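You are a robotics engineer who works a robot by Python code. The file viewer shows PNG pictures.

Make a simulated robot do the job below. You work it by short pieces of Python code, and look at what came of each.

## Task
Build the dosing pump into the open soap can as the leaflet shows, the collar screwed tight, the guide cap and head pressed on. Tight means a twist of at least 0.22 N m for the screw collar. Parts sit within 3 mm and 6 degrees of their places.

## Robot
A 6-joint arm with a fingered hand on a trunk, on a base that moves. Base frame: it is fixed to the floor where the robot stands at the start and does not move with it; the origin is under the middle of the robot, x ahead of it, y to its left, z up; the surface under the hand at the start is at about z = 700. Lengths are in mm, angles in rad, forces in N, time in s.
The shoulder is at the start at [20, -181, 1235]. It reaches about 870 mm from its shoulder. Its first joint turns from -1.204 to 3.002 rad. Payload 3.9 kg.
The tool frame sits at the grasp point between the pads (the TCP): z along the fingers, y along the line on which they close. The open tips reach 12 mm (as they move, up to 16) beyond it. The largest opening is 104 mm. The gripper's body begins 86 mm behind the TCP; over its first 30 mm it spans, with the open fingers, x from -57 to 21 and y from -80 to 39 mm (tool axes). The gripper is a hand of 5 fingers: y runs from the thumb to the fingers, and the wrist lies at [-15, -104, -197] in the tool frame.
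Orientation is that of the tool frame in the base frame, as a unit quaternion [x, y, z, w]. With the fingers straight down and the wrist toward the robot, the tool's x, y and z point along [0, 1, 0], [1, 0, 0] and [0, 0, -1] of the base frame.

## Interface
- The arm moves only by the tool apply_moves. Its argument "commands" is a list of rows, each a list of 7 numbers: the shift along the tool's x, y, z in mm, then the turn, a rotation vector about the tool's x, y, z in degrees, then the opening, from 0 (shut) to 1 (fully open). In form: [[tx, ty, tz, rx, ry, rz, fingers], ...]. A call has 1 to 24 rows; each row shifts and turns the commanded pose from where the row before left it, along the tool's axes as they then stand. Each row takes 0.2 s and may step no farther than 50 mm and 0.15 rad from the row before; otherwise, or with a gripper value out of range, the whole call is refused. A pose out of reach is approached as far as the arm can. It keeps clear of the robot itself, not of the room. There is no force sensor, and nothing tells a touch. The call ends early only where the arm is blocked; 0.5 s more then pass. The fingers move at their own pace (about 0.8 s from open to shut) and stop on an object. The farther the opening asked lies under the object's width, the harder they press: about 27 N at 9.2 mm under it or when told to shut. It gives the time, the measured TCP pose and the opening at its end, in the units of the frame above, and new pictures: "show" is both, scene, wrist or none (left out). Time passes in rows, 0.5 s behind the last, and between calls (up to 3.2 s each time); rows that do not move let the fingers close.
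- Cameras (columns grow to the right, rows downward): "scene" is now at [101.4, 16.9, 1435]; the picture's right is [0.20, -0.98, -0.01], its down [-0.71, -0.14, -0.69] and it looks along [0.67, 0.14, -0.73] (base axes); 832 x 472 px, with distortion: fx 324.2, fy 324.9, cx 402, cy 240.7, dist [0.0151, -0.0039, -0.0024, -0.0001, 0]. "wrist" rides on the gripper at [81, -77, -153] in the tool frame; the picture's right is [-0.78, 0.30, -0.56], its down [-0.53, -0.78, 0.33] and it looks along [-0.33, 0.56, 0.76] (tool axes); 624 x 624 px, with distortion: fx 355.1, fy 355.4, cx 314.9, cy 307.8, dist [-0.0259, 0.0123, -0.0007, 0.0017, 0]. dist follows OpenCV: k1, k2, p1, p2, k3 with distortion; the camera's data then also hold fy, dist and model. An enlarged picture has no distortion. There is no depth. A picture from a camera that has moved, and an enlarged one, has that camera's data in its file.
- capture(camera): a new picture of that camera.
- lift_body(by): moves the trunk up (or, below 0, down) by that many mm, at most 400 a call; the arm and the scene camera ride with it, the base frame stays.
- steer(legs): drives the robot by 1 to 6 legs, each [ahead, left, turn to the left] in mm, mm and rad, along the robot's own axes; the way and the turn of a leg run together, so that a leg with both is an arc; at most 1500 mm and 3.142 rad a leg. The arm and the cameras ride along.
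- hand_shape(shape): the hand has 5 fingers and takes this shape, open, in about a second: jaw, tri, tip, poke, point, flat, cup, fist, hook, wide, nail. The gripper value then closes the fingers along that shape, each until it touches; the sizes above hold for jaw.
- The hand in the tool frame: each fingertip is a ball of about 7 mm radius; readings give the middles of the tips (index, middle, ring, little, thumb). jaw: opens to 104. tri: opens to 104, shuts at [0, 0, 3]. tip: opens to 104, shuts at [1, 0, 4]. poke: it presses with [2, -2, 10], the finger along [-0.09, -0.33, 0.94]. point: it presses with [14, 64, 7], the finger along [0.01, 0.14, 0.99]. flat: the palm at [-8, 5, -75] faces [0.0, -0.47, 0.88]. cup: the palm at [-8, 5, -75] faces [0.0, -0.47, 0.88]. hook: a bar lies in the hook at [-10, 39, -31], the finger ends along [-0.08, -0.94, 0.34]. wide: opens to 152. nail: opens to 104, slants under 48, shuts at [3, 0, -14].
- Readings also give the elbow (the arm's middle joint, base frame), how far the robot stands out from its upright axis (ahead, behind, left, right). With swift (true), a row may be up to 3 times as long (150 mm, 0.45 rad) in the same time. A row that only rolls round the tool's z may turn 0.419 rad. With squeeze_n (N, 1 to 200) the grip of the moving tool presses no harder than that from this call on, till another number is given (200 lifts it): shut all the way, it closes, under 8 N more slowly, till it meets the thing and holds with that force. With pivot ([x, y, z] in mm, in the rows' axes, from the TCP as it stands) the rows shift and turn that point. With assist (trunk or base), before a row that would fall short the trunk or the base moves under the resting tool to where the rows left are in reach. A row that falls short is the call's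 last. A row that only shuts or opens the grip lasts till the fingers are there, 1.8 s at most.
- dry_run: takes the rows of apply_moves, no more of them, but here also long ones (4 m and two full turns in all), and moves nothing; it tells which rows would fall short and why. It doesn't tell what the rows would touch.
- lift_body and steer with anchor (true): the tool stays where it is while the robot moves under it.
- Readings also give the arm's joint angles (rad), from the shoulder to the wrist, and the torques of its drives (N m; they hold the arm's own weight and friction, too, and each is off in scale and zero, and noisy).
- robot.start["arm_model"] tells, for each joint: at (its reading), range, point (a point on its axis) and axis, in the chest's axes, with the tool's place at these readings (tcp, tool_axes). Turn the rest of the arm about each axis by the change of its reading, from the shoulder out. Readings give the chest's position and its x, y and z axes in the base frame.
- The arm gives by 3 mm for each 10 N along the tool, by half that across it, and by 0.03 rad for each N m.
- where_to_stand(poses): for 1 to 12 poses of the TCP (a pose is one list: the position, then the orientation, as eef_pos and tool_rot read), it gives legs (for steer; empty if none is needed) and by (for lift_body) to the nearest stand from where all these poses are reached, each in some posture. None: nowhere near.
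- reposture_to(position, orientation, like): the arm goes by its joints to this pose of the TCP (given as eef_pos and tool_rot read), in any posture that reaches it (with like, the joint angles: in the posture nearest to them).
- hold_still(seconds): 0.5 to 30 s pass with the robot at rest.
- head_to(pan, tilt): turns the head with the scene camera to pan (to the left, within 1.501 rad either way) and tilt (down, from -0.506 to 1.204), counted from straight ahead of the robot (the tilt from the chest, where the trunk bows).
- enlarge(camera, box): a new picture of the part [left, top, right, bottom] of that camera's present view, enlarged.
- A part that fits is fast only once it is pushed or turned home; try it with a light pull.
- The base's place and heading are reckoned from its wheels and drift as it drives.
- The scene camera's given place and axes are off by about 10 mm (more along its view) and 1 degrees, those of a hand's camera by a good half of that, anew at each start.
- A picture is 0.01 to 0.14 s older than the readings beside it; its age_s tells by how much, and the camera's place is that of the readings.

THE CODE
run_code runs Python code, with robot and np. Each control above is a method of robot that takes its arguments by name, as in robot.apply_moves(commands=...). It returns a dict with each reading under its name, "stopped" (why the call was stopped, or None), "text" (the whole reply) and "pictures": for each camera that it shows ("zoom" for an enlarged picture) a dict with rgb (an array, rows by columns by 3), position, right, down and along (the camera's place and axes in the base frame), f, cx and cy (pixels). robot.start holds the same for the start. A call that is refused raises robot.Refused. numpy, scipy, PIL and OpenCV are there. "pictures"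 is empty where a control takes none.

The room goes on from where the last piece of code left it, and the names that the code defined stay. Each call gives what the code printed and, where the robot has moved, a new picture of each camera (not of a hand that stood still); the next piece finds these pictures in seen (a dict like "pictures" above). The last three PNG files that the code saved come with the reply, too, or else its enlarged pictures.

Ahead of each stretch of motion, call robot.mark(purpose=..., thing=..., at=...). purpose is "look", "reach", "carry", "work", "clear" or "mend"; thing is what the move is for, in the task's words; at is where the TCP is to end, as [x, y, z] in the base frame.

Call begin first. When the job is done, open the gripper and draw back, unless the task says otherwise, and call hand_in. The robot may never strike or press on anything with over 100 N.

Request:
begin()

```text
The code runs in /workdir/runs/start0.
time_s: 0.0
eef_pos: [603.6, -88.6, 1228.1]
tool_rot: [0.707, 0.707, 0.0, -0.001]
finger_gap: 103.5
shape: jaw
fingertips: [[6.1, 58.1, 2.2], [-12.2, 59.2, 3.4], [-27.9, 59.3, -0.2], [-42.9, 56.6, -19.2], [0.2, -58.5, 2.0]]
joint angles: [1.311, -0.34, 0.0, 1.37, -0.302, -2.007, 0.073]
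joint torques: [23.06, -1.24, -0.22, 5.71, -0.42, 0.67, -0.01]
elbow: [327.6, -69.4, 1170.0]
trunk travel left (down, up): [-340.0, 117.0]
robot x, y, heading: [-2.2, -5.0, -0.003]
stands out: [680.0, 284.0, 284.0, 284.0]
chest position: [-17.7, -0.5, 1235.7]
chest axes: [[0.9992, 0.0, -0.0398], [0.0, 1.0, 0.0011], [0.0398, -0.0011, 0.9992]]
head pan, tilt: [0.201, 0.775]
at 0 s; pictures: scene, wrist
```

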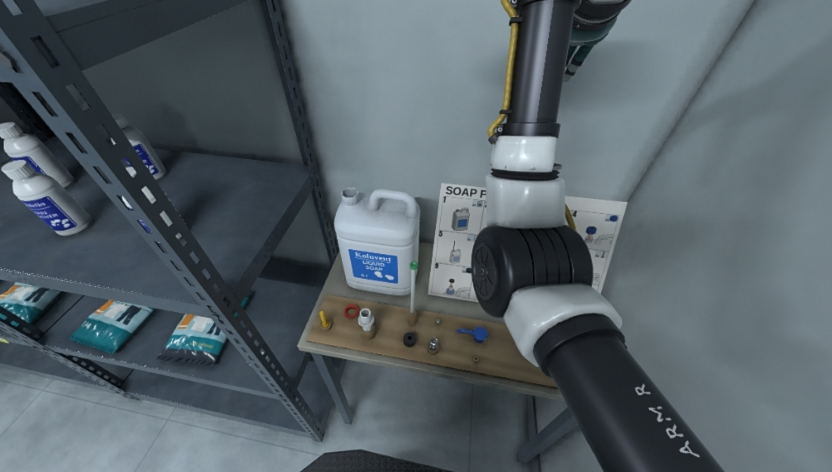

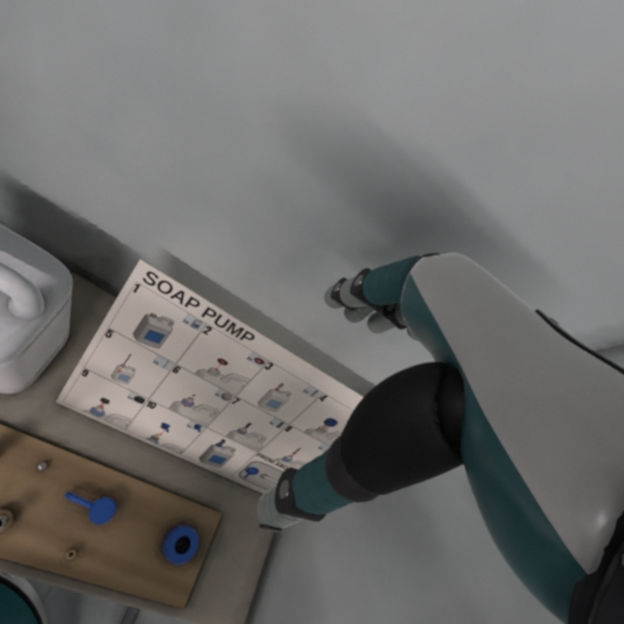

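```python
import numpy as np, cv2
from PIL import Image
print(robot.start.keys())
print(robot.start['arm_model'])
for k,v in robot.start['pictures'].items():
    print(k,{a:(b if a!='rgb' else b.shape) for a,b in v.items()})
def save(p,name):
    Image.fromarray(p['rgb']).save(name)
r=robot.enlarge(camera='wrist',box=[50,250,370,520]); save(r['pictures']['zoom'],'a.png')
print(r['text'])
print({a:(b if a!='rgb' else b.shape) for a,b in r['pictures']['zoom'].items()})
r=robot.enlarge(camera='scene',box=[295,270,515,400]); save(r['pictures']['zoom'],'b.png')
r=robot.enlarge(camera='scene',box=[300,170,500,310]); save(r['pictures']['zoom'],'c.png')
```

```text
dict_keys(['stopped', 'text', 'time_s', 'eef_pos', 'tool_rot', 'finger_gap', 'shape', 'fingertips', 'joint angles', 'joint torques', 'elbow', 'trunk travel left (down, up)', 'robot x, y, heading', 'stands out', 'chest position', 'chest axes', 'head pan, tilt', 'pictures', 'arm_model'])
{'at': [1.31127, -0.33947, 0.0, 1.36991, -0.30229, -2.00661, 0.0733], 'range': [[-1.15192, 2.96706], [-0.40143, 2.56563], [0.0, 0.0], [0.03491, 2.51327], [-2.86234, 2.86234], [-2.00713, 2.00713], [-3.00197, 3.00197]], 'point': [[37.4, -110.2, 1.1], [37.4, -179.9, 1.2], [128.0, -146.9, -22.7], [346.8, -69.8, -49.5], [413.8, -53.5, 24.9], [506.3, -101.1, 213.2], [541.1, -101.2, 170.7]], 'axis': [[0.0, -1.0, 0.0011], [-0.2547, -0.0011, -0.967], [0.0, 0.0, 0.0], [0.322, -0.943, -0.0838], [0.4316, 0.0675, 0.8996], [0.0566, -0.9973, 0.0476], [0.6339, -0.001, -0.7734]], 'slides': [False, False, False, False, False, False, False], 'tcp': [618.7, -86.4, 20.4], 'tool_axes': [[0.0001, 1.0, -0.0012], [0.9992, 0.0, 0.0408], [0.0408, -0.0012, -0.9992]]}
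scene {'position': array([ 101.4,   16.9, 1435. ]), 'right': array([ 0.1998, -0.9798, -0.0091]), 'down': array([-0.7135, -0.1391, -0.6868]), 'along': array([ 0.6716,  0.1437, -0.7268]), 'f': 324.2, 'cx': 402.0, 'cy': 240.7, 'fy': 324.9, 'dist': array([ 0.0151, -0.0039, -0.0024, -0.0001,  0.    ]), 'model': 'radial', 'age_s': 0.049, 'rgb': (472, 832, 3)}
wrist {'position': array([ 526.9,   -7.9, 1380.9]), 'right': array([ 0.2962, -0.7774,  0.5549]), 'down': array([-0.7771, -0.5339, -0.3332]), 'along': array([ 0.5553, -0.3326, -0.7623]), 'f': 355.1, 'cx': 314.9, 'cy': 307.8, 'fy': 355.4, 'dist': array([-0.0259,  0.0123, -0.0007,  0.0017,  0.    ]), 'model': 'radial', 'age_s': 0.021, 'rgb': (624, 624, 3)}
1.92 times; it has an f, cx and cy of its own
{'position': array([ 526.9,   -7.9, 1380.9]), 'right': array([ 0.2962, -0.7774,  0.5549]), 'down': array([-0.7771, -0.5339, -0.3332]), 'along': array([ 0.5553, -0.3326, -0.7623]), 'f': 680.9, 'cx': 517.8, 'cy': 160.8, 'age_s': 0.021, 'rgb': (624, 624, 3)}
at 0 s; pictures: a.png, b.png, c.png
```

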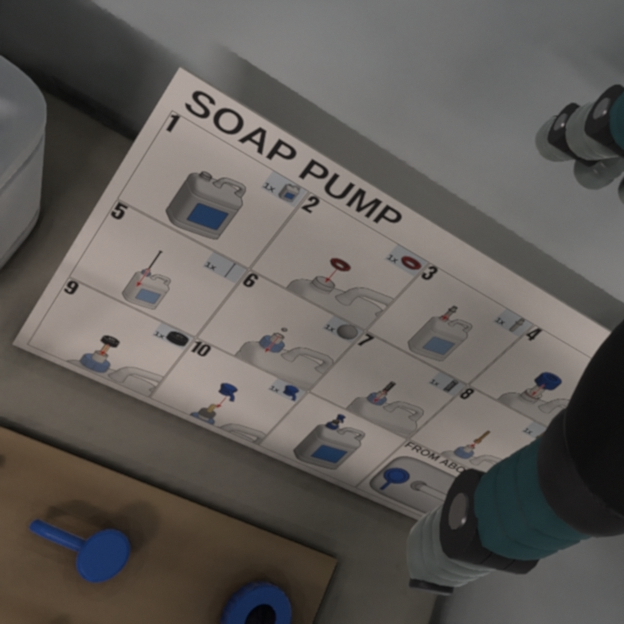

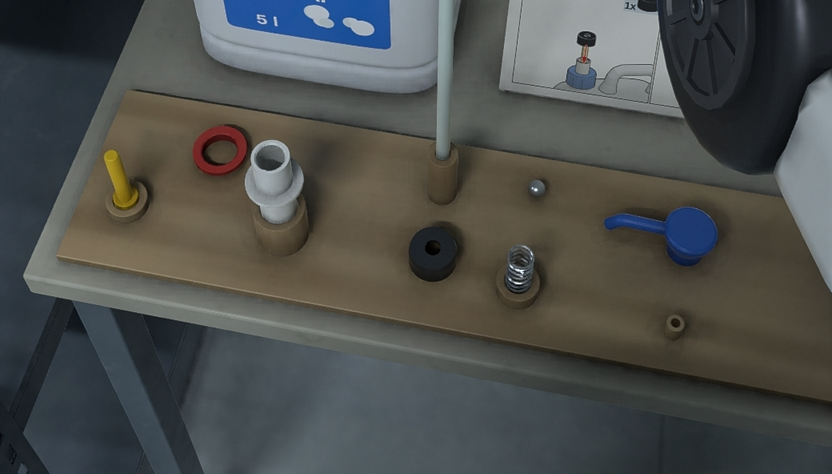

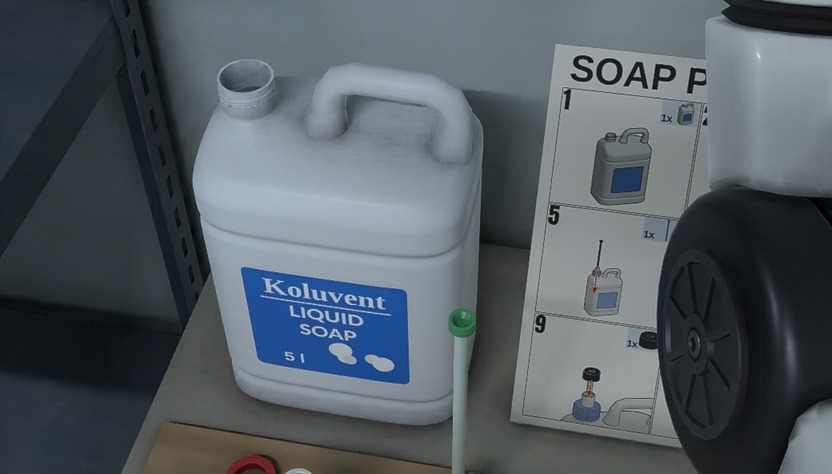

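```python
def zoom(cam,box,name=None):
    r=robot.enlarge(camera=cam,box=list(box)); p=r['pictures']['zoom']
    if name: save(p,name)
    return p
z1=zoom('wrist',[165,315,275,425],'a.png')
z2=zoom('wrist',[250,375,360,485],'b.png')
z3=zoom('wrist',[130,385,240,495],'c.png')
```

```text
at 0 s; pictures: a.png, b.png, c.png
```

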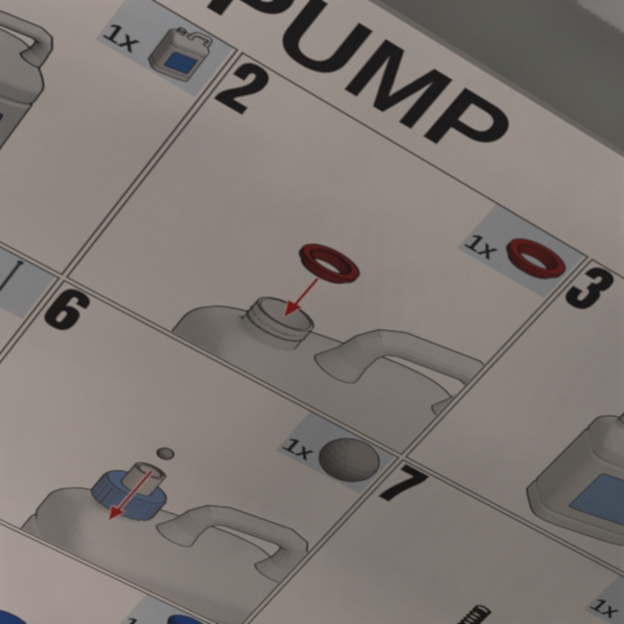

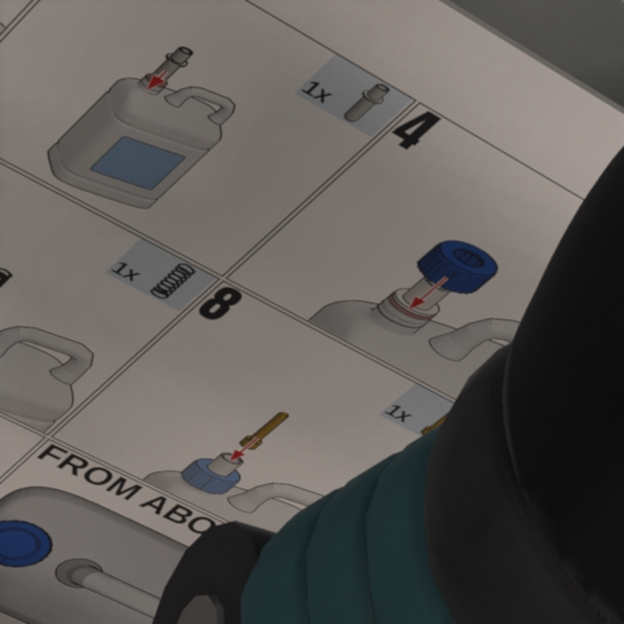

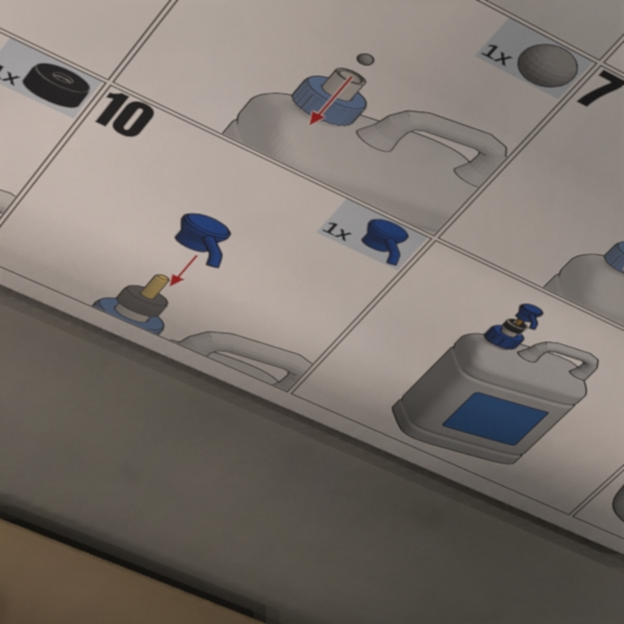

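```python
z1=zoom('wrist',[205,425,309,529],'a.png')
z2=zoom('wrist',[60,320,170,430],'b.png')
z3=zoom('wrist',[20,450,220,624],'c.png')
```

```text
at 0 s; pictures: a.png, b.png, c.png
```

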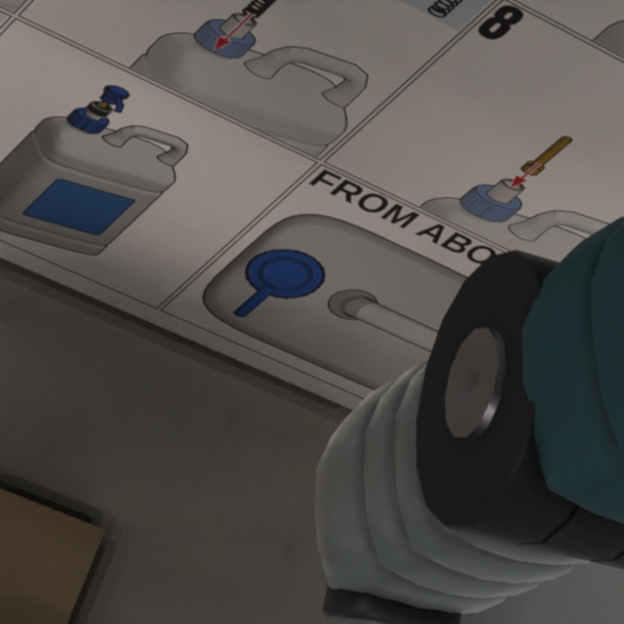

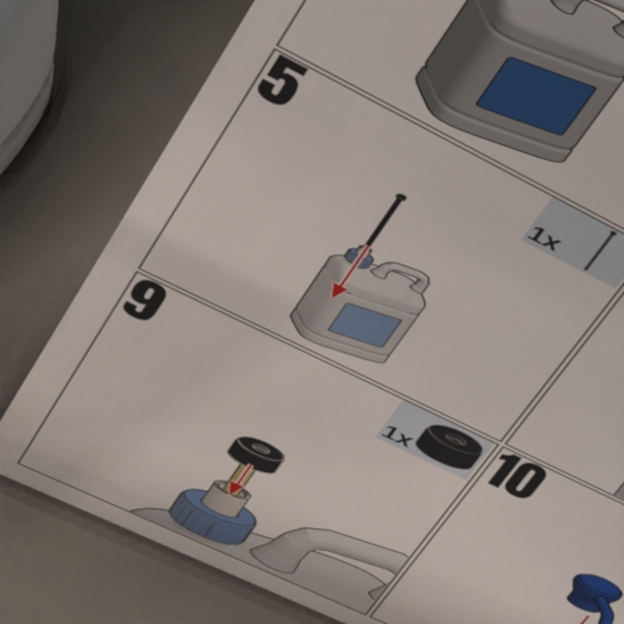

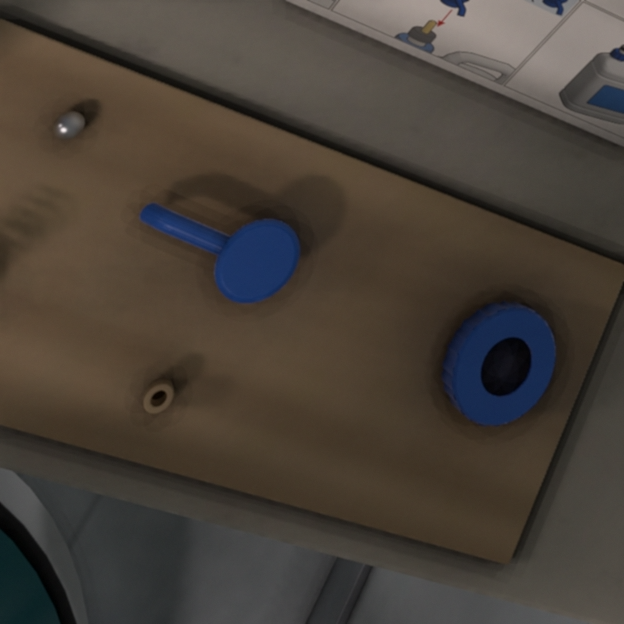

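```python
from scipy.spatial.transform import Rotation as Rot
from scipy.optimize import least_squares
np.set_printoptions(precision=2,suppress=True,linewidth=160)
def camR(p):
    M=np.array([p['right'],p['down'],p['along']]).T
    u,s,vt=np.linalg.svd(M); return u@vt
def ray(p,u,v):
    fy=p.get('fy',p['f'])
    if 'dist' in p:
        K=np.array([[p['f'],0,p['cx']],[0,fy,p['cy']],[0,0,1]])
        x,y=cv2.undistortPoints(np.array([[[u,v]]],float),K,np.array(p['dist']))[0,0]
    else: x,y=(u-p['cx'])/p['f'],(v-p['cy'])/fy
    d=camR(p)@np.array([x,y,1]); return np.array(p['position'],float),d/np.linalg.norm(d)
def proj(p,X):
    X=np.atleast_2d(X).astype(float); c=(X-p['position'])@camR(p)
    x,y=c[:,0]/c[:,2],c[:,1]/c[:,2]
    if 'dist' in p:
        k1,k2,p1,p2,k3=p['dist']; r2=x*x+y*y; f=1+k1*r2+k2*r2**2+k3*r2**3
        x,y=x*f+2*p1*x*y+p2*(r2+2*x*x), y*f+p1*(r2+2*y*y)+2*p2*x*y
    return np.c_[p['f']*x+p['cx'],p.get('fy',p['f'])*y+p['cy']]
def onz(p,u,v,z):
    o,d=ray(p,u,v); return o+d*(z-o[2])/d[2]
def tri(rays):
    A=np.zeros((3,3));b=np.zeros(3)
    for o,d in rays:
        M=np.eye(3)-np.outer(d,d);A+=M;b+=M@o
    X=np.linalg.solve(A,b)
    return X,[round(float(np.linalg.norm(np.cross(X-o,d))),1) for o,d in rays]
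S0=robot.start['pictures']['scene'];W0=robot.start['pictures']['wrist']
sb=zoom('scene',[295,270,515,400]); sc=zoom('scene',[300,170,500,310])
wz=z3
print('ball',tri([ray(sb,537,187),ray(wz,69,125)]))
print('headtop',tri([ray(sb,691,230),ray(wz,258,261)]))
print('peg',tri([ray(sb,675,323),ray(wz,158,398)]))
print('spout',tri([ray(sb,608,223),ray(wz,146,213)]))
for n,(u,v) in dict(gasket=(220,148),boardFL=(58,257),boardBL=(130,91),tableFL=(24,277),cap=(433,245),springholder=(518,297),pistonholder=(127,208),bodyholder=(281,238),tubeholder=(443,195)).items():
    print(n,onz(sb,u,v,710))
print('collar',onz(wz,505,364,730), 'boardFR',onz(wz,512,561,710),'BR',onz(wz,622,265,710))
for z in (950,980,1000,1020): print('neck',onz(sc,246,76,z))
print(onz(sc,250,402,700),onz(sc,420,425,700))
a=zoom('scene',[305,290,385,345],'a.png')
b=zoom('scene',[390,300,500,370],'b.png')
c=zoom('scene',[325,175,405,225],'c.png')
```

```text
ball (array([512.62,  12.71, 719.85]), [4.0, 4.0])
headtop (array([489.67, -87.25, 741.01]), [4.4, 4.4])
peg (array([432.32, -81.44, 728.62]), [4.1, 4.1])
spout (array([491.95, -35.79, 726.62]), [4.0, 4.0])
gasket [505.58 238.47 710.  ]
boardFL [406.62 317.84 710.  ]
boardBL [538.4  317.54 710.  ]
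tableFL [389.33 333.99 710.  ]
cap [462.89  78.48 710.  ]
springholder [438.49  18.85 710.  ]
pistonholder [448.93 286.04 710.  ]
bodyholder [448.14 178.02 710.  ]
tubeholder [500.07  78.52 710.  ]
collar [ 482.43 -224.13  730.  ] boardFR [ 408.44 -275.35  710.  ] BR [ 539.88 -270.37  710.  ]
neck [680.82 266.98 950.  ]
neck [644.98 251.51 980.  ]
neck [ 621.09  241.2  1000.  ]
neck [ 597.19  230.89 1020.  ]
[576.19 262.84 700.  ] [581.22 123.67 700.  ]
at 0 s; pictures: a.png, b.png, c.png
```

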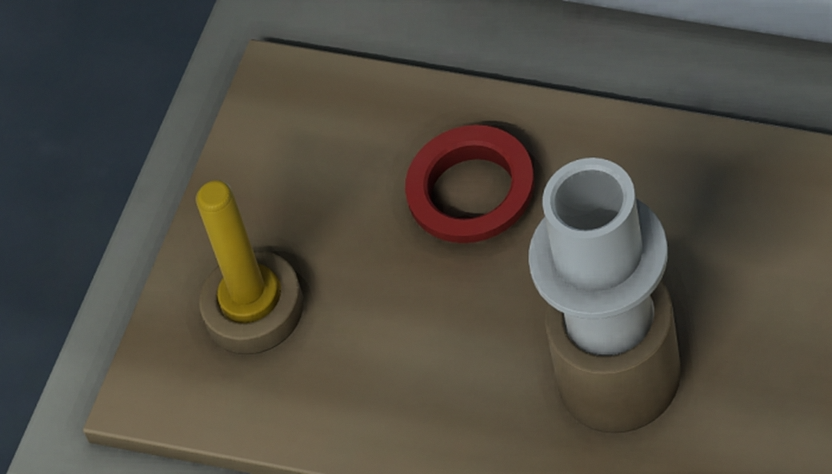

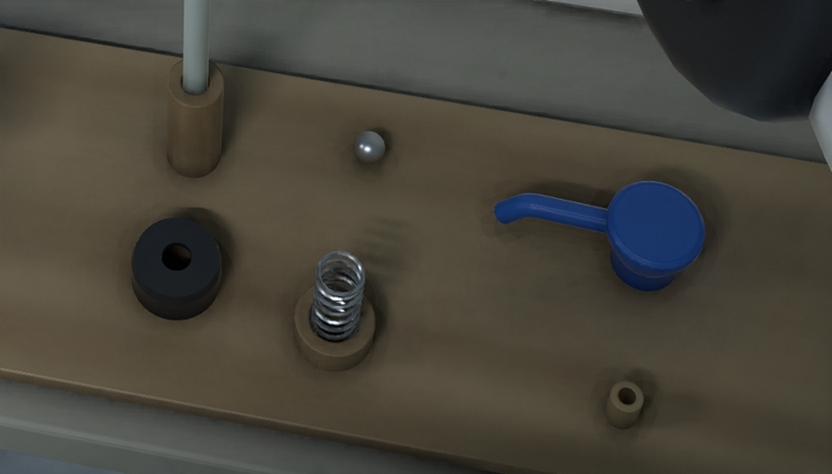

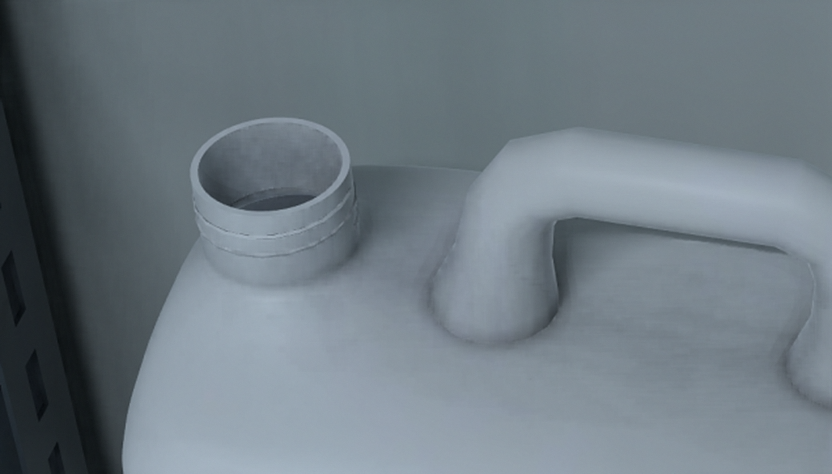

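```python
print('leaflet TL',tri([ray(S0,440.5,183),ray(W0,140,259)]))
print('leaflet BL',tri([ray(sc,511,421),ray(W0,56,403)]))
print('rack post foot',onz(S0,320,438,0), onz(S0,348,422,0))
print('table back-left',onz(sc,213,270,700),onz(sc,500,246,700))
# tube top: vertical above holder
o,d=ray(sc,462,320)
for x in (495,500,505): print('tube top',o+d*(x-o[0])/d[0])
o,d=ray(sb,271,157)
for x in (448,452): print('body top',o+d*(x-o[0])/d[0])
o,d=ray(sb,110,155)
for x in (449,452): print('piston top',o+d*(x-o[0])/d[0])
AM=robot.start['arm_model']
q0=np.array(AM['at']);AP=np.array(AM['point']);AX=np.array(AM['axis']);RNG=np.array(AM['range'])
def orth(M):
    u,s,vt=np.linalg.svd(M); return u@vt
T0=np.array(AM['tcp']);R0=orth(np.array(AM['tool_axes']).T)
def fk(q,pts=False):
    R=np.eye(3);t=np.zeros(3);P=[]
    for i in range(7):
        P.append(R@AP[i]+t)
        if i==2: continue
        r=Rot.from_rotvec(AX[i]/np.linalg.norm(AX[i])*(q[i]-q0[i])).as_matrix()
        t=t+R@(AP[i]-r@AP[i]);R=R@r
    return (R@T0+t,R@R0,np.array(P)) if pts else (R@T0+t,R@R0)
IDX=[0,1,3,4,5,6]
def ik(p,R,cp,cR,qs):
    pc=cR.T@(np.array(p)-cp);Rc=cR.T@R
    def f(x):
        q=np.zeros(7);q[IDX]=x;a,b=fk(q)
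        return np.r_[a-pc,200*Rot.from_matrix(b@Rc.T).as_rotvec()]
    x0=np.clip(np.array(qs)[IDX],RNG[IDX,0]+1e-3,RNG[IDX,1]-1e-3)
    s=least_squares(f,x0,bounds=(RNG[IDX,0],RNG[IDX,1]))
    q=np.zeros(7);q[IDX]=s.x
    return q,np.linalg.norm(s.fun)
RD=np.array([[0,1,0],[1,0,0],[0,0,-1.]]).T
def Rz(d): return Rot.from_euler('z',d,degrees=True).as_matrix()
def down(yaw): return Rz(yaw)@RD
cR0=orth(np.array(robot.start['chest axes']).T);cp0=np.array(robot.start['chest position'])
poses={'gasket':((505,238,718),[0,30,60]),'body':((450,178,790),[0,30,60]),'collar':((482,-224,725),[-30,0,30,60,90]),'piston':((450,286,770),[0,30,60]),'head':((490,-87,735),[-60,-30,0,30]),'ball':((512,12,717),[0,30]),
'neck':((635,248,1000),[-60,-30,0,30,60,90,120]),'neckhi':((635,248,1120),[0,30,60]),'tubehi':((635,248,1290),[0,30,60])}
for off in [(30,200,0),(30,300,0)]:
    print(off)
    for n,(p,ys) in poses.items():
        for y in ys:
            q,e=ik(p,down(y),cp0+np.array(off),cR0,[0.7,0,0,1.2,0,-1,0])
            print('  ',n,y,q[IDX],round(e,1))
```

```text
leaflet TL (array([748.02,  52.31, 956.9 ]), [5.7, 5.7])
leaflet BL (array([593.42,  48.72, 707.46]), [4.4, 4.4])
rack post foot [338.48 402.22   0.  ] [412.81 313.35   0.  ]
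table back-left [706.82 339.17 700.  ] [785.23  91.05 700.  ]
tube top [495.    78.72 946.  ]
tube top [500.    79.51 939.79]
tube top [505.    80.29 933.58]
body top [448.   175.05 813.35]
body top [452.   176.88 806.17]
piston top [449.   284.44 778.44]
piston top [452.   286.75 772.78]
(30, 200, 0)
   gasket 0 [ 0.23 -0.4   1.34 -0.15 -0.97 -0.03] 72.5
   gasket 30 [ 0.23 -0.4   1.4   0.07 -1.09 -0.59] 37.1
   gasket 60 [ 0.31 -0.4   1.36  0.17 -1.29 -1.03] 5.4
   body 0 [ 0.04 -0.4   1.87 -0.09 -1.3  -0.16] 69.5
   body 30 [ 0.06 -0.4   1.9   0.08 -1.42 -0.63] 33.8
   body 60 [ 0.15 -0.4   1.84  0.17 -1.63 -1.03] 3.1
   collar -30 [ 0.04  0.41  1.55  0.05 -1.01  0.62] 0.0
   collar 0 [ 0.02  0.57  1.55  0.58 -0.9  -0.01] 0.0
   collar 30 [ 0.14  0.66  1.41  1.08 -1.04 -0.75] 0.0
   collar 60 [ 0.4   0.63  1.08  1.22 -1.39 -1.4 ] 0.0
   collar 90 [ 0.88  0.51  0.36  0.9  -1.62 -2.14] 0.7
   piston 0 [ 0.13 -0.4   1.63  0.11 -1.21 -0.17] 128.1
   piston 30 [ 0.14 -0.4   1.64  0.28 -1.31 -0.64] 91.1
   piston 60 [ 0.24 -0.4   1.57  0.36 -1.51 -1.02] 59.3
   head -60 [ 0.17 -0.07  1.5  -0.64 -1.31  1.11] 0.0
   head -30 [ 0.07  0.03  1.66 -0.31 -1.14  0.58] 0.0
   head 0 [ 0.04  0.19  1.74  0.17 -1.09  0.04] 0.0
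   head 30 [ 0.1   0.36  1.69  0.67 -1.17 -0.52] 0.0
   ball 0 [ 0.11 -0.11  1.61 -0.11 -1.04 -0.01] 0.0
   ball 30 [ 0.17  0.04  1.62  0.37 -1.18 -0.56] 0.0
   neck -60 [ 1.53 -0.4   0.03 -0.32 -1.54  1.44] 100.5
   neck -30 [ 1.16 -0.4   0.78 -0.34 -1.62  0.75] 96.4
   neck 0 [ 0.97 -0.4   1.16 -0.15 -1.59  0.17] 71.9
   neck 30 [ 0.92 -0.4   1.27  0.05 -1.61 -0.29] 36.9
   neck 60 [ 0.96 -0.4   1.23  0.2  -1.71 -0.7 ] 1.3
   neck 90 [ 1.16 -0.31  0.89  0.5  -1.81 -1.13] 0.0
   neck 120 [ 1.46 -0.3   0.3   0.6  -1.78 -1.68] 15.7
   neckhi 0 [ 1.23 -0.4   1.11 -0.11 -1.8   0.24] 69.4
   neckhi 30 [ 1.16 -0.4   1.25  0.08 -1.81 -0.19] 35.0
   neckhi 60 [ 1.19 -0.4   1.22  0.26 -1.88 -0.58] 0.0
   tubehi 0 [ 1.71 -0.4   0.75 -0.06 -1.88  0.35] 45.0
   tubehi 30 [ 1.59 -0.4   0.99  0.12 -1.92 -0.06] 12.1
   tubehi 60 [ 1.66 -0.33  0.87  0.45 -1.93 -0.43] 0.0
(30, 300, 0)
   gasket 0 [ 0.11 -0.4   1.52 -0.36 -0.96  0.  ] 13.3
   gasket 30 [ 0.15 -0.32  1.58  0.02 -1.14 -0.58] 0.0
   gasket 60 [ 0.28 -0.19  1.49  0.36 -1.4  -1.04] 0.0
   body 0 [-0.03 -0.4   1.97 -0.3  -1.24 -0.17] 7.1
   body 30 [ 0.03 -0.23  2.01  0.12 -1.44 -0.57] 0.0
   body 60 [ 0.14 -0.05  1.93  0.5  -1.66 -0.91] 0.0
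   collar -30 [ 0.1   0.61  1.34  0.31 -0.86  0.52] 0.0
   collar 0 [ 0.13  0.73  1.27  0.9  -0.81 -0.27] 0.0
   collar 30 [ 0.38  0.75  0.95  1.28 -1.1  -1.12] 0.0
   collar 60 [ 0.81  0.68  0.37  1.12 -1.38 -1.84] 14.4
   collar 90 [ 0.86  0.63  0.36  0.92 -1.56 -2.24] 40.1
   piston 0 [ 0.03 -0.4   1.81 -0.09 -1.22 -0.16] 70.2
   piston 30 [ 0.05 -0.4   1.84  0.08 -1.35 -0.64] 34.5
   piston 60 [ 0.14 -0.4   1.79  0.17 -1.57 -1.05] 3.9
   head -60 [ 0.17  0.18  1.47 -0.38 -1.29  1.1 ] 0.0
   head -30 [ 0.07  0.32  1.6  -0.04 -1.08  0.61] 0.0
   head 0 [ 0.04  0.48  1.63  0.47 -0.98  0.03] 0.0
   head 30 [ 0.13  0.6   1.51  0.97 -1.08 -0.65] 0.0
   ball 0 [ 0.11  0.17  1.6   0.17 -1.03  0.01] 0.0
   ball 30 [ 0.18  0.32  1.55  0.66 -1.13 -0.59] 0.0
   neck -60 [ 1.08 -0.4   0.85 -0.71 -1.8   1.18] 47.1
   neck -30 [ 0.9  -0.4   1.23 -0.57 -1.66  0.57] 40.6
   neck 0 [ 0.81 -0.4   1.45 -0.35 -1.61  0.05] 15.8
   neck 30 [ 0.82 -0.33  1.5  -0.01 -1.7  -0.37] 0.0
   neck 60 [ 0.92 -0.2   1.37  0.39 -1.83 -0.74] 0.0
   neck 90 [ 1.1  -0.14  1.04  0.62 -1.94 -1.17] 0.0
   neck 120 [ 1.46 -0.15  0.3   0.61 -1.9  -1.79] 6.0
   neckhi 0 [ 1.06 -0.4   1.43 -0.34 -1.84  0.07] 13.7
   neckhi 30 [ 1.07 -0.32  1.48  0.02 -1.91 -0.29] 0.0
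   neckhi 60 [ 1.15 -0.19  1.35  0.45 -2.   -0.6 ] 0.0
   tubehi 0 [ 1.5  -0.38  1.17 -0.28 -2.01  0.16] 0.0
   tubehi 30 [ 1.53 -0.26  1.16  0.15 -2.01 -0.16] 10.7
   tubehi 60 [ 1.66 -0.15  0.88  0.56 -2.01 -0.52] 13.2
at 0 s; pictures: none, as the robot has not moved
```

```python
def stand(x,y,h,dz):
    return Rz(h)@np.array([-15.5,4.5,1235.7+dz])+np.array([x,y,0]), Rz(h)@cR0
def marg(q):
    m=np.minimum(q-RNG[:,0],RNG[:,1]-q)[IDX]; m[2]=min(m[2],q[3]-0.35); return m.min()
def yawrange(p,st,tilt=0):
    ok=[];qs=[0.7,0,0,1.3,0,-1.4,0]
    for y in range(-75,150,15):
        R=down(y)@Rot.from_euler('y',tilt,degrees=True).as_matrix()
        q,e=ik(p,R,*st,qs)
        if e<0.5 and marg(q)>0.04: ok.append(y)
    return (ok[0],ok[-1]) if ok else None
P={'gasket':(505,238,718),'collar':(482,-224,725),'piston':(450,286,770),'head':(490,-87,735),'neck':(635,248,995),'neckhi':(635,248,1120),'tubehi':(635,248,1290)}
for s in [(30,200,20,0),(30,200,30,0),(30,200,30,60),(30,250,25,60),(0,250,25,60),(30,150,35,60),(30,250,35,100),(0,300,20,60)]:
    st=stand(*s)
    print(s,{n:yawrange(p,st) for n,p in P.items()})
```

```text
(30, 200, 20, 0) {'gasket': (15, 135), 'collar': (-75, 135), 'piston': (60, 120), 'head': (-75, 135), 'neck': (-60, 90), 'neckhi': (-30, 15), 'tubehi': None}
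(30, 200, 30, 0) {'gasket': (-75, 135), 'collar': (-75, 135), 'piston': (45, 120), 'head': (-75, 135), 'neck': (-45, 90), 'neckhi': None, 'tubehi': None}
(30, 200, 30, 60) {'gasket': (-75, 135), 'collar': (-75, 90), 'piston': (30, 135), 'head': (-75, 135), 'neck': (-60, 105), 'neckhi': (-30, 75), 'tubehi': None}
(30, 250, 25, 60) {'gasket': (-75, 135), 'collar': (-75, 60), 'piston': (15, 135), 'head': (-75, 135), 'neck': (-60, 105), 'neckhi': (-30, 60), 'tubehi': None}
(0, 250, 25, 60) {'gasket': (-75, 135), 'collar': (-75, 45), 'piston': (0, 135), 'head': (-75, 120), 'neck': (-75, 105), 'neckhi': (-45, 75), 'tubehi': None}
(30, 150, 35, 60) {'gasket': (-75, 135), 'collar': (-75, 135), 'piston': (30, 135), 'head': (-75, 135), 'neck': (-60, 105), 'neckhi': (-15, 75), 'tubehi': None}
(30, 250, 35, 100) {'gasket': (-75, 135), 'collar': (-75, 30), 'piston': (-75, 135), 'head': (-75, 135), 'neck': (-60, 120), 'neckhi': (0, 105), 'tubehi': None}
(0, 300, 20, 60) {'gasket': (-75, 135), 'collar': (-75, 15), 'piston': (-15, 135), 'head': (-75, 75), 'neck': (-75, 105), 'neckhi': (-45, 75), 'tubehi': None}
at 0 s; pictures: none, as the robot has not moved
```

```python
def Ry(d): return Rot.from_euler('y',d,degrees=True).as_matrix()
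def Rx(d): return Rot.from_euler('x',d,degrees=True).as_matrix()
P={'gasket':(505,238,718),'collar':(482,-224,725),'piston':(450,286,770),'ball':(512,12,715),'neck':(635,248,995),'neckhi':(635,248,1120)}
for s in [(30,200,30,80),(20,210,30,90),(10,220,28,80)]:
    st=stand(*s)
    print(s,{n:yawrange(p,st) for n,p in P.items()})
    for t in (-60,-40,-20,20,40,60):
        print('   tilt',t,[yawrange(p,st,t) for p in [(500,80,935),(500,80,1100),(635,248,1290),(635,248,1060)]])
print(down(0)@Ry(40))
```

```text
(30, 200, 30, 80) {'gasket': (-75, 135), 'collar': (-75, 75), 'piston': (15, 135), 'ball': (-75, 135), 'neck': (-60, 105), 'neckhi': (-30, 75)}
   tilt -60 [(-30, 90), (-15, 30), (-15, 135), (-15, 135)]
   tilt -40 [(-30, 75), (-15, 15), (0, 135), (-30, 135)]
   tilt -20 [(-30, 135), None, None, (-30, 120)]
   tilt 20 [(-75, 105), (90, 105), None, (-75, 75)]
   tilt 40 [(-75, 90), (-75, 90), (-75, 45), (-75, 75)]
   tilt 60 [(-75, 75), (-75, 75), (-60, 60), (-75, 60)]
(20, 210, 30, 90) {'gasket': (-75, 135), 'collar': (-75, 60), 'piston': (0, 135), 'ball': (-75, 135), 'neck': (-75, 105), 'neckhi': (-30, 90)}
   tilt -60 [(-30, 135), (-15, 30), (-15, 135), (-15, 135)]
   tilt -40 [(-30, 75), (-15, 15), (0, 135), (-30, 135)]
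   tilt -20 [(-45, 135), None, None, (-30, 120)]
   tilt 20 [(-75, 105), (90, 105), None, (-75, 75)]
   tilt 40 [(-75, 90), (-75, 90), (-75, 45), (-75, 75)]
   tilt 60 [(-75, 75), (-75, 75), (-75, 60), (-75, 60)]
(10, 220, 28, 80) {'gasket': (-75, 135), 'collar': (-75, 45), 'piston': (0, 135), 'ball': (-75, 135), 'neck': (-75, 105), 'neckhi': (-45, 75)}
   tilt -60 [(-30, 135), (-15, 30), (-15, 135), (-15, 135)]
   tilt -40 [(-30, 135), (-15, 30), (0, 120), (-30, 135)]
   tilt -20 [(-45, 135), None, None, (-45, 120)]
   tilt 20 [(-75, 105), (90, 90), None, (-75, 75)]
   tilt 40 [(-75, 75), (-75, 75), (-75, 45), (-75, 75)]
   tilt 60 [(-75, 60), (-75, 75), (-75, 45), (-75, 60)]
[[ 0.    1.    0.  ]
 [ 0.77  0.    0.64]
 [ 0.64  0.   -0.77]]
at 0 s; pictures: none, as the robot has not moved
```

```python
st=stand(20,210,30,90)
for p in [(500,238,1090),(500,238,1050),(500,238,1020),(480,238,1000),(500,238,950),(500,238,850),(505,238,718)]:
    for yaw,pit in [(0,0),(10,0),(10,-15),(10,15),(30,0)]:
        q,e=ik(p,down(yaw)@Rx(pit),*st,[0.5,0,0,1.8,0,-1.6,0])
        print(p,yaw,pit,q[IDX],round(e,1),round(marg(q),2))
print(down(0)@Rx(-15))
```

```text
(500, 238, 1090) 0 0 [ 0.44 -0.31  2.2  -0.66 -1.91  0.12] 0.0 0.09
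(500, 238, 1090) 10 0 [ 0.43 -0.24  2.25 -0.48 -1.96  0.03] 0.0 0.05
(500, 238, 1090) 10 -15 [ 0.25 -0.4   2.37 -0.57 -1.57 -0.07] 1.0 0.0
(500, 238, 1090) 10 15 [ 0.48 -0.27  2.11 -0.57 -2.01  0.02] 34.9 0.0
(500, 238, 1090) 30 0 [ 0.38 -0.06  2.33 -0.06 -2.01 -0.05] 6.6 0.0
(500, 238, 1050) 0 0 [ 0.32 -0.31  2.18 -0.62 -1.79  0.17] 0.0 0.09
(500, 238, 1050) 10 0 [ 0.31 -0.24  2.23 -0.45 -1.83  0.07] 0.0 0.16
(500, 238, 1050) 10 -15 [ 0.12 -0.39  2.33 -0.54 -1.43 -0.02] 0.0 0.01
(500, 238, 1050) 10 15 [ 0.42 -0.18  2.09 -0.4  -2.01  0.12] 18.8 0.0
(500, 238, 1050) 30 0 [ 0.29 -0.04  2.3  -0.04 -1.91 -0.03] 0.0 0.1
(500, 238, 1020) 0 0 [ 0.24 -0.3   2.15 -0.59 -1.7   0.22] 0.0 0.1
(500, 238, 1020) 10 0 [ 0.23 -0.23  2.2  -0.42 -1.73  0.11] 0.0 0.17
(500, 238, 1020) 10 -15 [ 0.04 -0.37  2.28 -0.51 -1.32  0.04] 0.0 0.03
(500, 238, 1020) 10 15 [ 0.38 -0.12  2.07 -0.29 -2.01  0.19] 4.9 0.0
(500, 238, 1020) 30 0 [ 0.21 -0.04  2.27 -0.04 -1.8  -0.03] 0.0 0.21
(480, 238, 1000) 0 0 [ 0.15 -0.37  2.18 -0.63 -1.61  0.2 ] 0.0 0.03
(480, 238, 1000) 10 0 [ 0.15 -0.3   2.22 -0.47 -1.65  0.08] 0.0 0.1
(480, 238, 1000) 10 -15 [-0.05 -0.4   2.3  -0.5  -1.25  0.03] 4.8 0.0
(480, 238, 1000) 10 15 [ 0.31 -0.16  2.1  -0.32 -1.98  0.18] 0.0 0.02
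(480, 238, 1000) 30 0 [ 0.13 -0.11  2.3  -0.09 -1.74 -0.07] 0.0 0.22
(500, 238, 950) 0 0 [ 0.1  -0.27  2.05 -0.54 -1.49  0.33] 0.0 0.13
(500, 238, 950) 10 0 [ 0.09 -0.2   2.1  -0.38 -1.5   0.19] 0.0 0.2
(500, 238, 950) 10 -15 [-0.09 -0.3   2.14 -0.48 -1.09  0.18] 0.0 0.1
(500, 238, 950) 10 15 [ 0.25 -0.1   1.98 -0.23 -1.82  0.25] 0.0 0.19
(500, 238, 950) 30 0 [ 0.07 -0.03  2.16 -0.03 -1.55 -0.02] 0.0 0.35
(500, 238, 850) 0 0 [-0.01 -0.2   1.82 -0.51 -1.19  0.5 ] 0.0 0.2
(500, 238, 850) 10 0 [-0.03 -0.15  1.87 -0.35 -1.18  0.32] 0.0 0.25
(500, 238, 850) 10 -15 [-0.18 -0.21  1.86 -0.53 -0.78  0.42] 0.0 0.2
(500, 238, 850) 10 15 [ 0.13 -0.08  1.78 -0.21 -1.51  0.32] 0.0 0.32
(500, 238, 850) 30 0 [-0.04 -0.03  1.93 -0.02 -1.2  -0.01] 0.0 0.38
(505, 238, 718) 0 0 [ 0.01 -0.12  1.34 -0.58 -0.79  0.79] 0.0 0.28
(505, 238, 718) 10 0 [-0.01 -0.09  1.38 -0.41 -0.75  0.53] 0.0 0.31
(505, 238, 718) 10 -15 [-0.11 -0.08  1.28 -0.95 -0.39  1.06] 0.0 0.32
(505, 238, 718) 10 15 [ 0.14 -0.05  1.33 -0.2  -1.07  0.41] 0.0 0.35
(505, 238, 718) 30 0 [-0.01 -0.01  1.46 -0.01 -0.76  0.  ] 0.0 0.39
[[ 0.    0.97  0.26]
 [ 1.    0.    0.  ]
 [ 0.    0.26 -0.97]]
at 0 s; pictures: none, as the robot has not moved
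```

```python
import pickle,time
STATE={'r':robot.start}
LOG=[]
def upd(r):
    STATE['r']=r; LOG.append({k:v for k,v in r.items() if k not in('pictures','text')}); return r
def pose():
    r=STATE['r']; return np.array(r['eef_pos'],float),Rot.from_quat(r['tool_rot']).as_matrix()
CMD={'p':pose()[0],'R':pose()[1],'g':1.0}
def resync(): CMD['p'],CMD['R']=pose()
def rows_to(wps,p=None,R=None,g=None):
    # wps: (pos,R,grip,step_mm[,step_deg]) ; straight pieces
    p=CMD['p'].copy() if p is None else p;R=CMD['R'].copy() if R is None else R;g=CMD['g'] if g is None else g
    rows=[]
    for w in wps:
        p1=p if w[0] is None else np.array(w[0],float);R1=R if w[1] is None else w[1];g1=g if w[2] is None else w[2]
        step=w[3] if len(w)>3 else 40; sd=w[4] if len(w)>4 else 7.5
        rv=Rot.from_matrix(R.T@R1).as_rotvec()
        n=max(1,int(np.ceil(np.linalg.norm(p1-p)/step-1e-6)),int(np.ceil(np.degrees(np.linalg.norm(rv))/sd-1e-6)))
        Rk=R.copy()
        for i in range(n):
            rows.append([*map(float,Rk.T@(p1-p)/n),*map(float,np.degrees(rv)/n),float(g+(g1-g)*(i+1)/n)])
            Rk=Rk@Rot.from_rotvec(rv/n).as_matrix()
        p,R,g=p1,R1,g1
    return rows,p,R,g
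def ypr(R):
    return Rot.from_matrix(RD.T@R).as_euler('ZYX',degrees=True)*[-1,1,1]
def report(r=None):
    r=r or STATE['r'];p,R=pose()
    print('t',r['time_s'],'stopped',r['stopped'],'pos',p,'ypr',ypr(R),'gap',r['finger_gap'],'| meas-cmd',p-CMD['p'],np.degrees(Rot.from_matrix(R@CMD['R'].T).as_rotvec()))
    print('  q',r['joint angles'],'tau',r['joint torques'])
def go(wps,dry=False,**kw):
    rows,p,R,g=rows_to(wps)
    if dry:
        print(len(rows),robot.dry_run(commands=rows[:24])['text']);return
    for i in range(0,len(rows),24):
        r=upd(robot.apply_moves(commands=rows[i:i+24],**kw))
        if r['stopped']: print('STOPPED',r['text']);CMD['g']=g;resync();return r
    CMD.update(p=p,R=R,g=g);report(r);return r
VIEWS={}
def tiles(cam,boxes):
    return [zoom(cam,b) for b in boxes]
def grid(l,t,r,b,nx,ny):
    w=(r-l)/nx;h=(b-t)/ny
    return [[int(l+i*w),int(t+j*h),int(l+(i+1)*w),int(t+(j+1)*h)] for j in range(ny) for i in range(nx)]
def store(name,cam,boxes):
    VIEWS[name]=dict(cam=cam,tiles=tiles(cam,boxes),full=robot.capture(camera=cam)['pictures'][cam],tcp=pose(),read={k:v for k,v in STATE['r'].items() if k not in('pictures','text')})
    return VIEWS[name]
t=time.time()
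store('w0','wrist',grid(0,208,416,624,2,2))
store('s0','scene',grid(290,170,650,374,2,2))
print(time.time()-t)
go([((560,-120,1090),down(-7),None,40),((428,-221,960),down(-20),0.62,40)],dry=True)
```

```text
9.851023435592651
10 would fall short: row 3, 4, 5, 6, 7, 8, 9, 10 (row 3: the arm would meet the robot's body; short by 36.0 mm and 0.035 rad; no clear posture reaches the last pose from here; it does with the base 71.0 mm ahead and 71.0 to the left; it does with the tool turned by [0.244, 0.105, 0.0] rad about the base axes; with assist the robot looks for a place from which the rows are in reach)
fingertips at the last pose, as now bent (base frame): [[484.0, -235.0, 959.0], [479.0, -251.0, 958.0], [473.0, -267.0, 962.0], [466.0, -280.0, 981.0], [372.0, -200.0, 960.0]]
at 0 s; pictures: scene, wrist, 022_zoom.png, 023_zoom.png, 024_zoom.png
```

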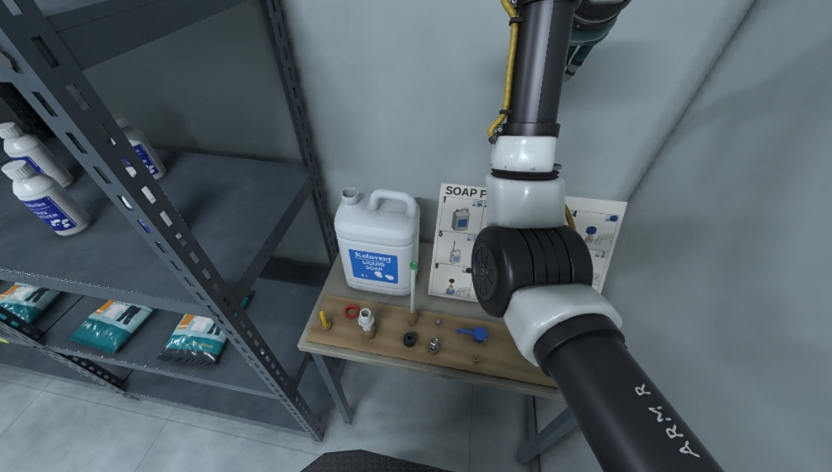

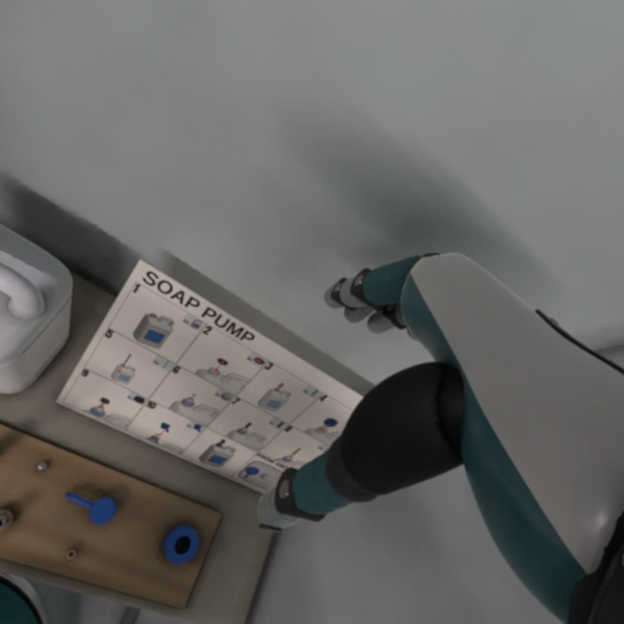

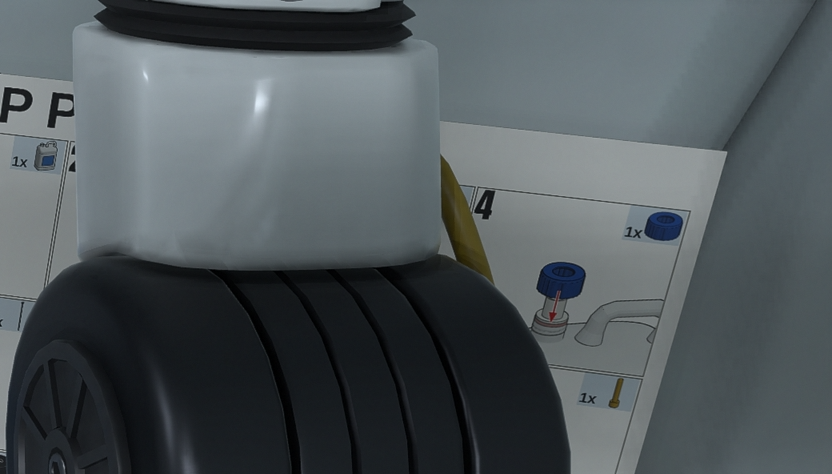

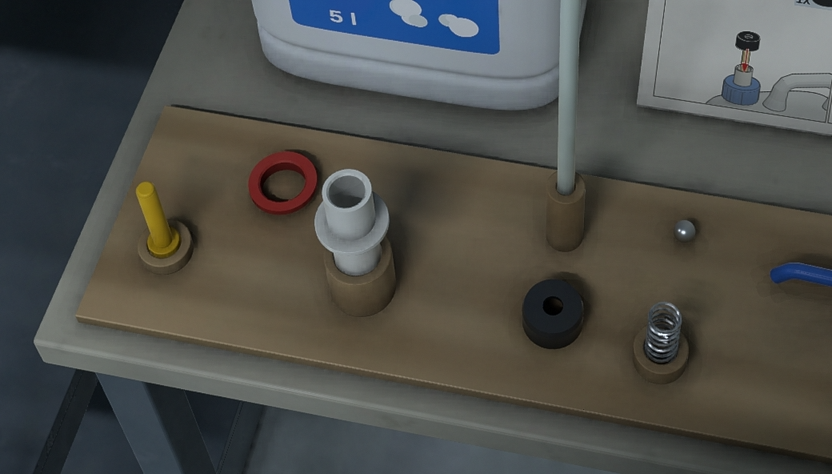

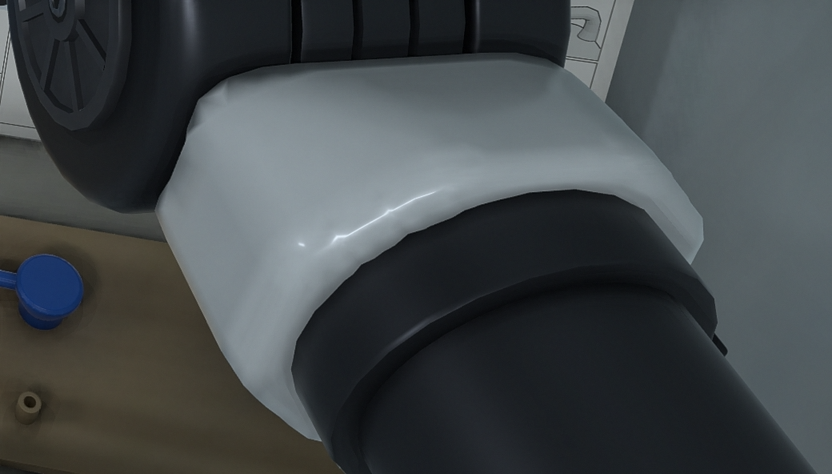

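```python
def long_row(p1,R1,p=None,R=None):
    p=CMD['p'] if p is None else p;R=CMD['R'] if R is None else R
    return [*map(float,R.T@(np.array(p1)-p)),*map(float,np.degrees(Rot.from_matrix(R.T@R1).as_rotvec())),1.0]
def dry_pose(p1,R1): return robot.dry_run(commands=[long_row(p1,R1)])['text'].split('\n')[0]
t=time.time()
for q1 in (0.0,0.3,0.6,0.9):
    for q2 in (-0.3,-0.15,0.0,0.15,0.3):
        p,R=fk(np.array([q1,q2,0,1.6,0,-1.3,0]))
        s=dry_pose(cR0@p+cp0,cR0@R)
        print(q1,q2,'noclear' if 'no clear' in s else '',s[:110])
print(time.time()-t)
```

```text
0.0 -0.3  would fall short: row 1 (row 1: joint 5 at its end (1 is at the shoulder); short by 581.0 mm and 0.471 rad; th
0.0 -0.15  would fall short: row 1 (row 1: joint 5 at its end (1 is at the shoulder); short by 606.0 mm and 0.401 rad; th
0.0 0.0  would fall short: row 1 (row 1: joint 5 at its end (1 is at the shoulder); short by 618.0 mm and 0.367 rad; an
0.0 0.15  would fall short: row 1 (row 1: joint 5 at its end (1 is at the shoulder); short by 631.0 mm and 0.401 rad; an
0.0 0.3  would fall short: row 1 (row 1: joint 5 at its end (1 is at the shoulder); short by 641.0 mm and 0.471 rad; an
0.3 -0.3  would fall short: row 1 (row 1: the arm would meet the robot's body; short by 373.0 mm and 0.262 rad; the last
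0.3 -0.15  would fall short: row 1 (row 1: the arm would meet the robot's body; short by 327.0 mm and 0.122 rad; another 
0.3 0.0  every row is in reach
0.3 0.15  every row is in reach
0.3 0.3  every row is in reach
0.6 -0.3  would fall short: row 1 (row 1: the arm would meet the robot's body; short by 181.0 mm and 0.244 rad; the last
0.6 -0.15  every row is in reach
0.6 0.0  every row is in reach
0.6 0.15  every row is in reach
0.6 0.3  every row is in reach
0.9 -0.3  every row is in reach
0.9 -0.15  every row is in reach
0.9 0.0  every row is in reach
0.9 0.15  every row is in reach
0.9 0.3  every row is in reach
4.824307918548584
at 0 s; pictures: scene, wrist
```

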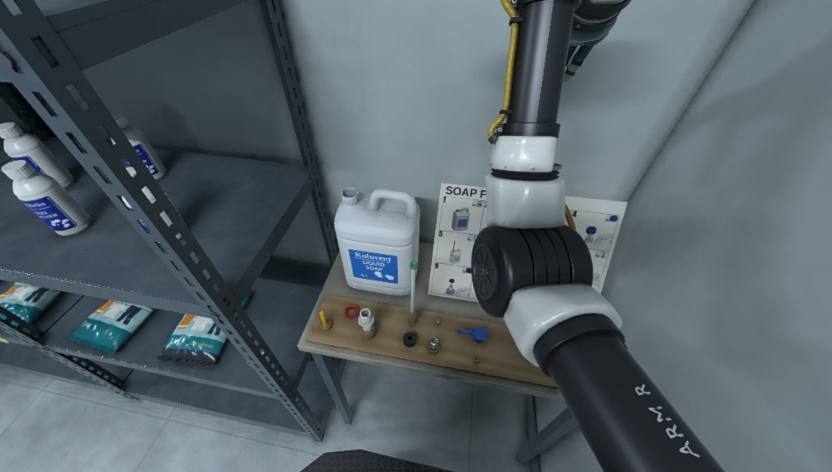

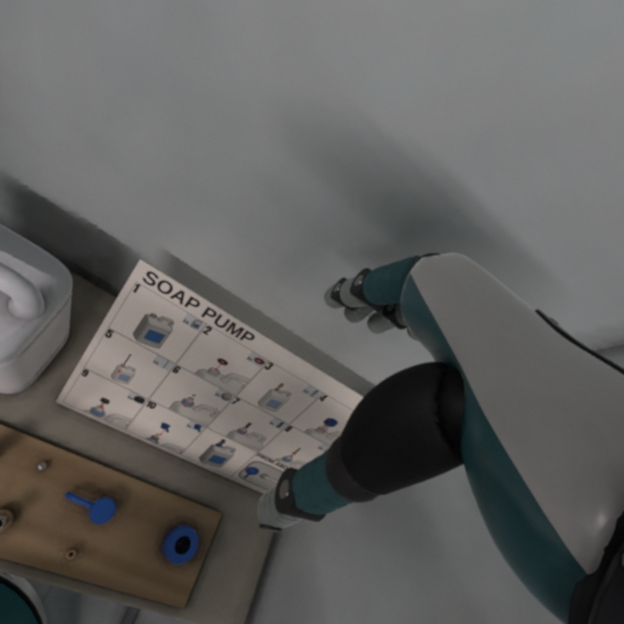

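```python
def dry_q(qlist):
    rows=[];p,R=CMD['p'],CMD['R']
    for q in qlist:
        a,b=fk(np.array(q));a=cR0@a+cp0;b=cR0@b
        rows.append(long_row(a,b,p,R));p,R=a,b
    return robot.dry_run(commands=rows)['text'].split('\n')[0]
EDGE={}
for q1 in (-0.3,-0.15,0.0,0.15,0.3,0.45,0.6,0.75,0.9):
    lo,hi=-0.4,0.3
    for k in range(5):
        m=(lo+hi)/2
        s=dry_q([[0.7,0.1,0,1.6,0,-1.4,0],[0.3,0.3,0,1.6,0,-1.3,0],[q1,0.35,0,1.6,0,-1.2,0],[q1,m,0,1.6,0,-1.2,0]])
        if 'every' in s: hi=m
        else: lo=m;last=s
    EDGE[q1]=hi;print(q1,round(hi,3),last[:90])
```

```text
-0.3 0.016 would fall short: row 4 (row 4: the arm would meet the robot's body; short by 12.0 mm and 
-0.15 0.016 would fall short: row 4 (row 4: the arm would meet the robot's body; short by 11.0 mm and 
0.0 0.016 would fall short: row 4 (row 4: the arm would meet the robot's body; short by 4.0 mm and 0
0.15 -0.072 would fall short: row 4 (row 4: the arm would meet the robot's body; short by 13.0 mm and 
0.3 -0.159 would fall short: row 4 (row 4: the arm would meet the robot's body; short by 14.0 mm and 
0.45 -0.203 would fall short: row 4 (row 4: the arm would meet the robot's body; short by 18.0 mm and 
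0.6 -0.247 would fall short: row 4 (row 4: the arm would meet the robot's body; short by 15.0 mm and 
0.75 -0.291 would fall short: row 4 (row 4: the arm would meet the robot's body; short by 16.0 mm and 
0.9 -0.312 would fall short: row 4 (row 4: the arm would meet the robot's body; short by 8.0 mm and 0
at 0 s; pictures: scene, wrist
```

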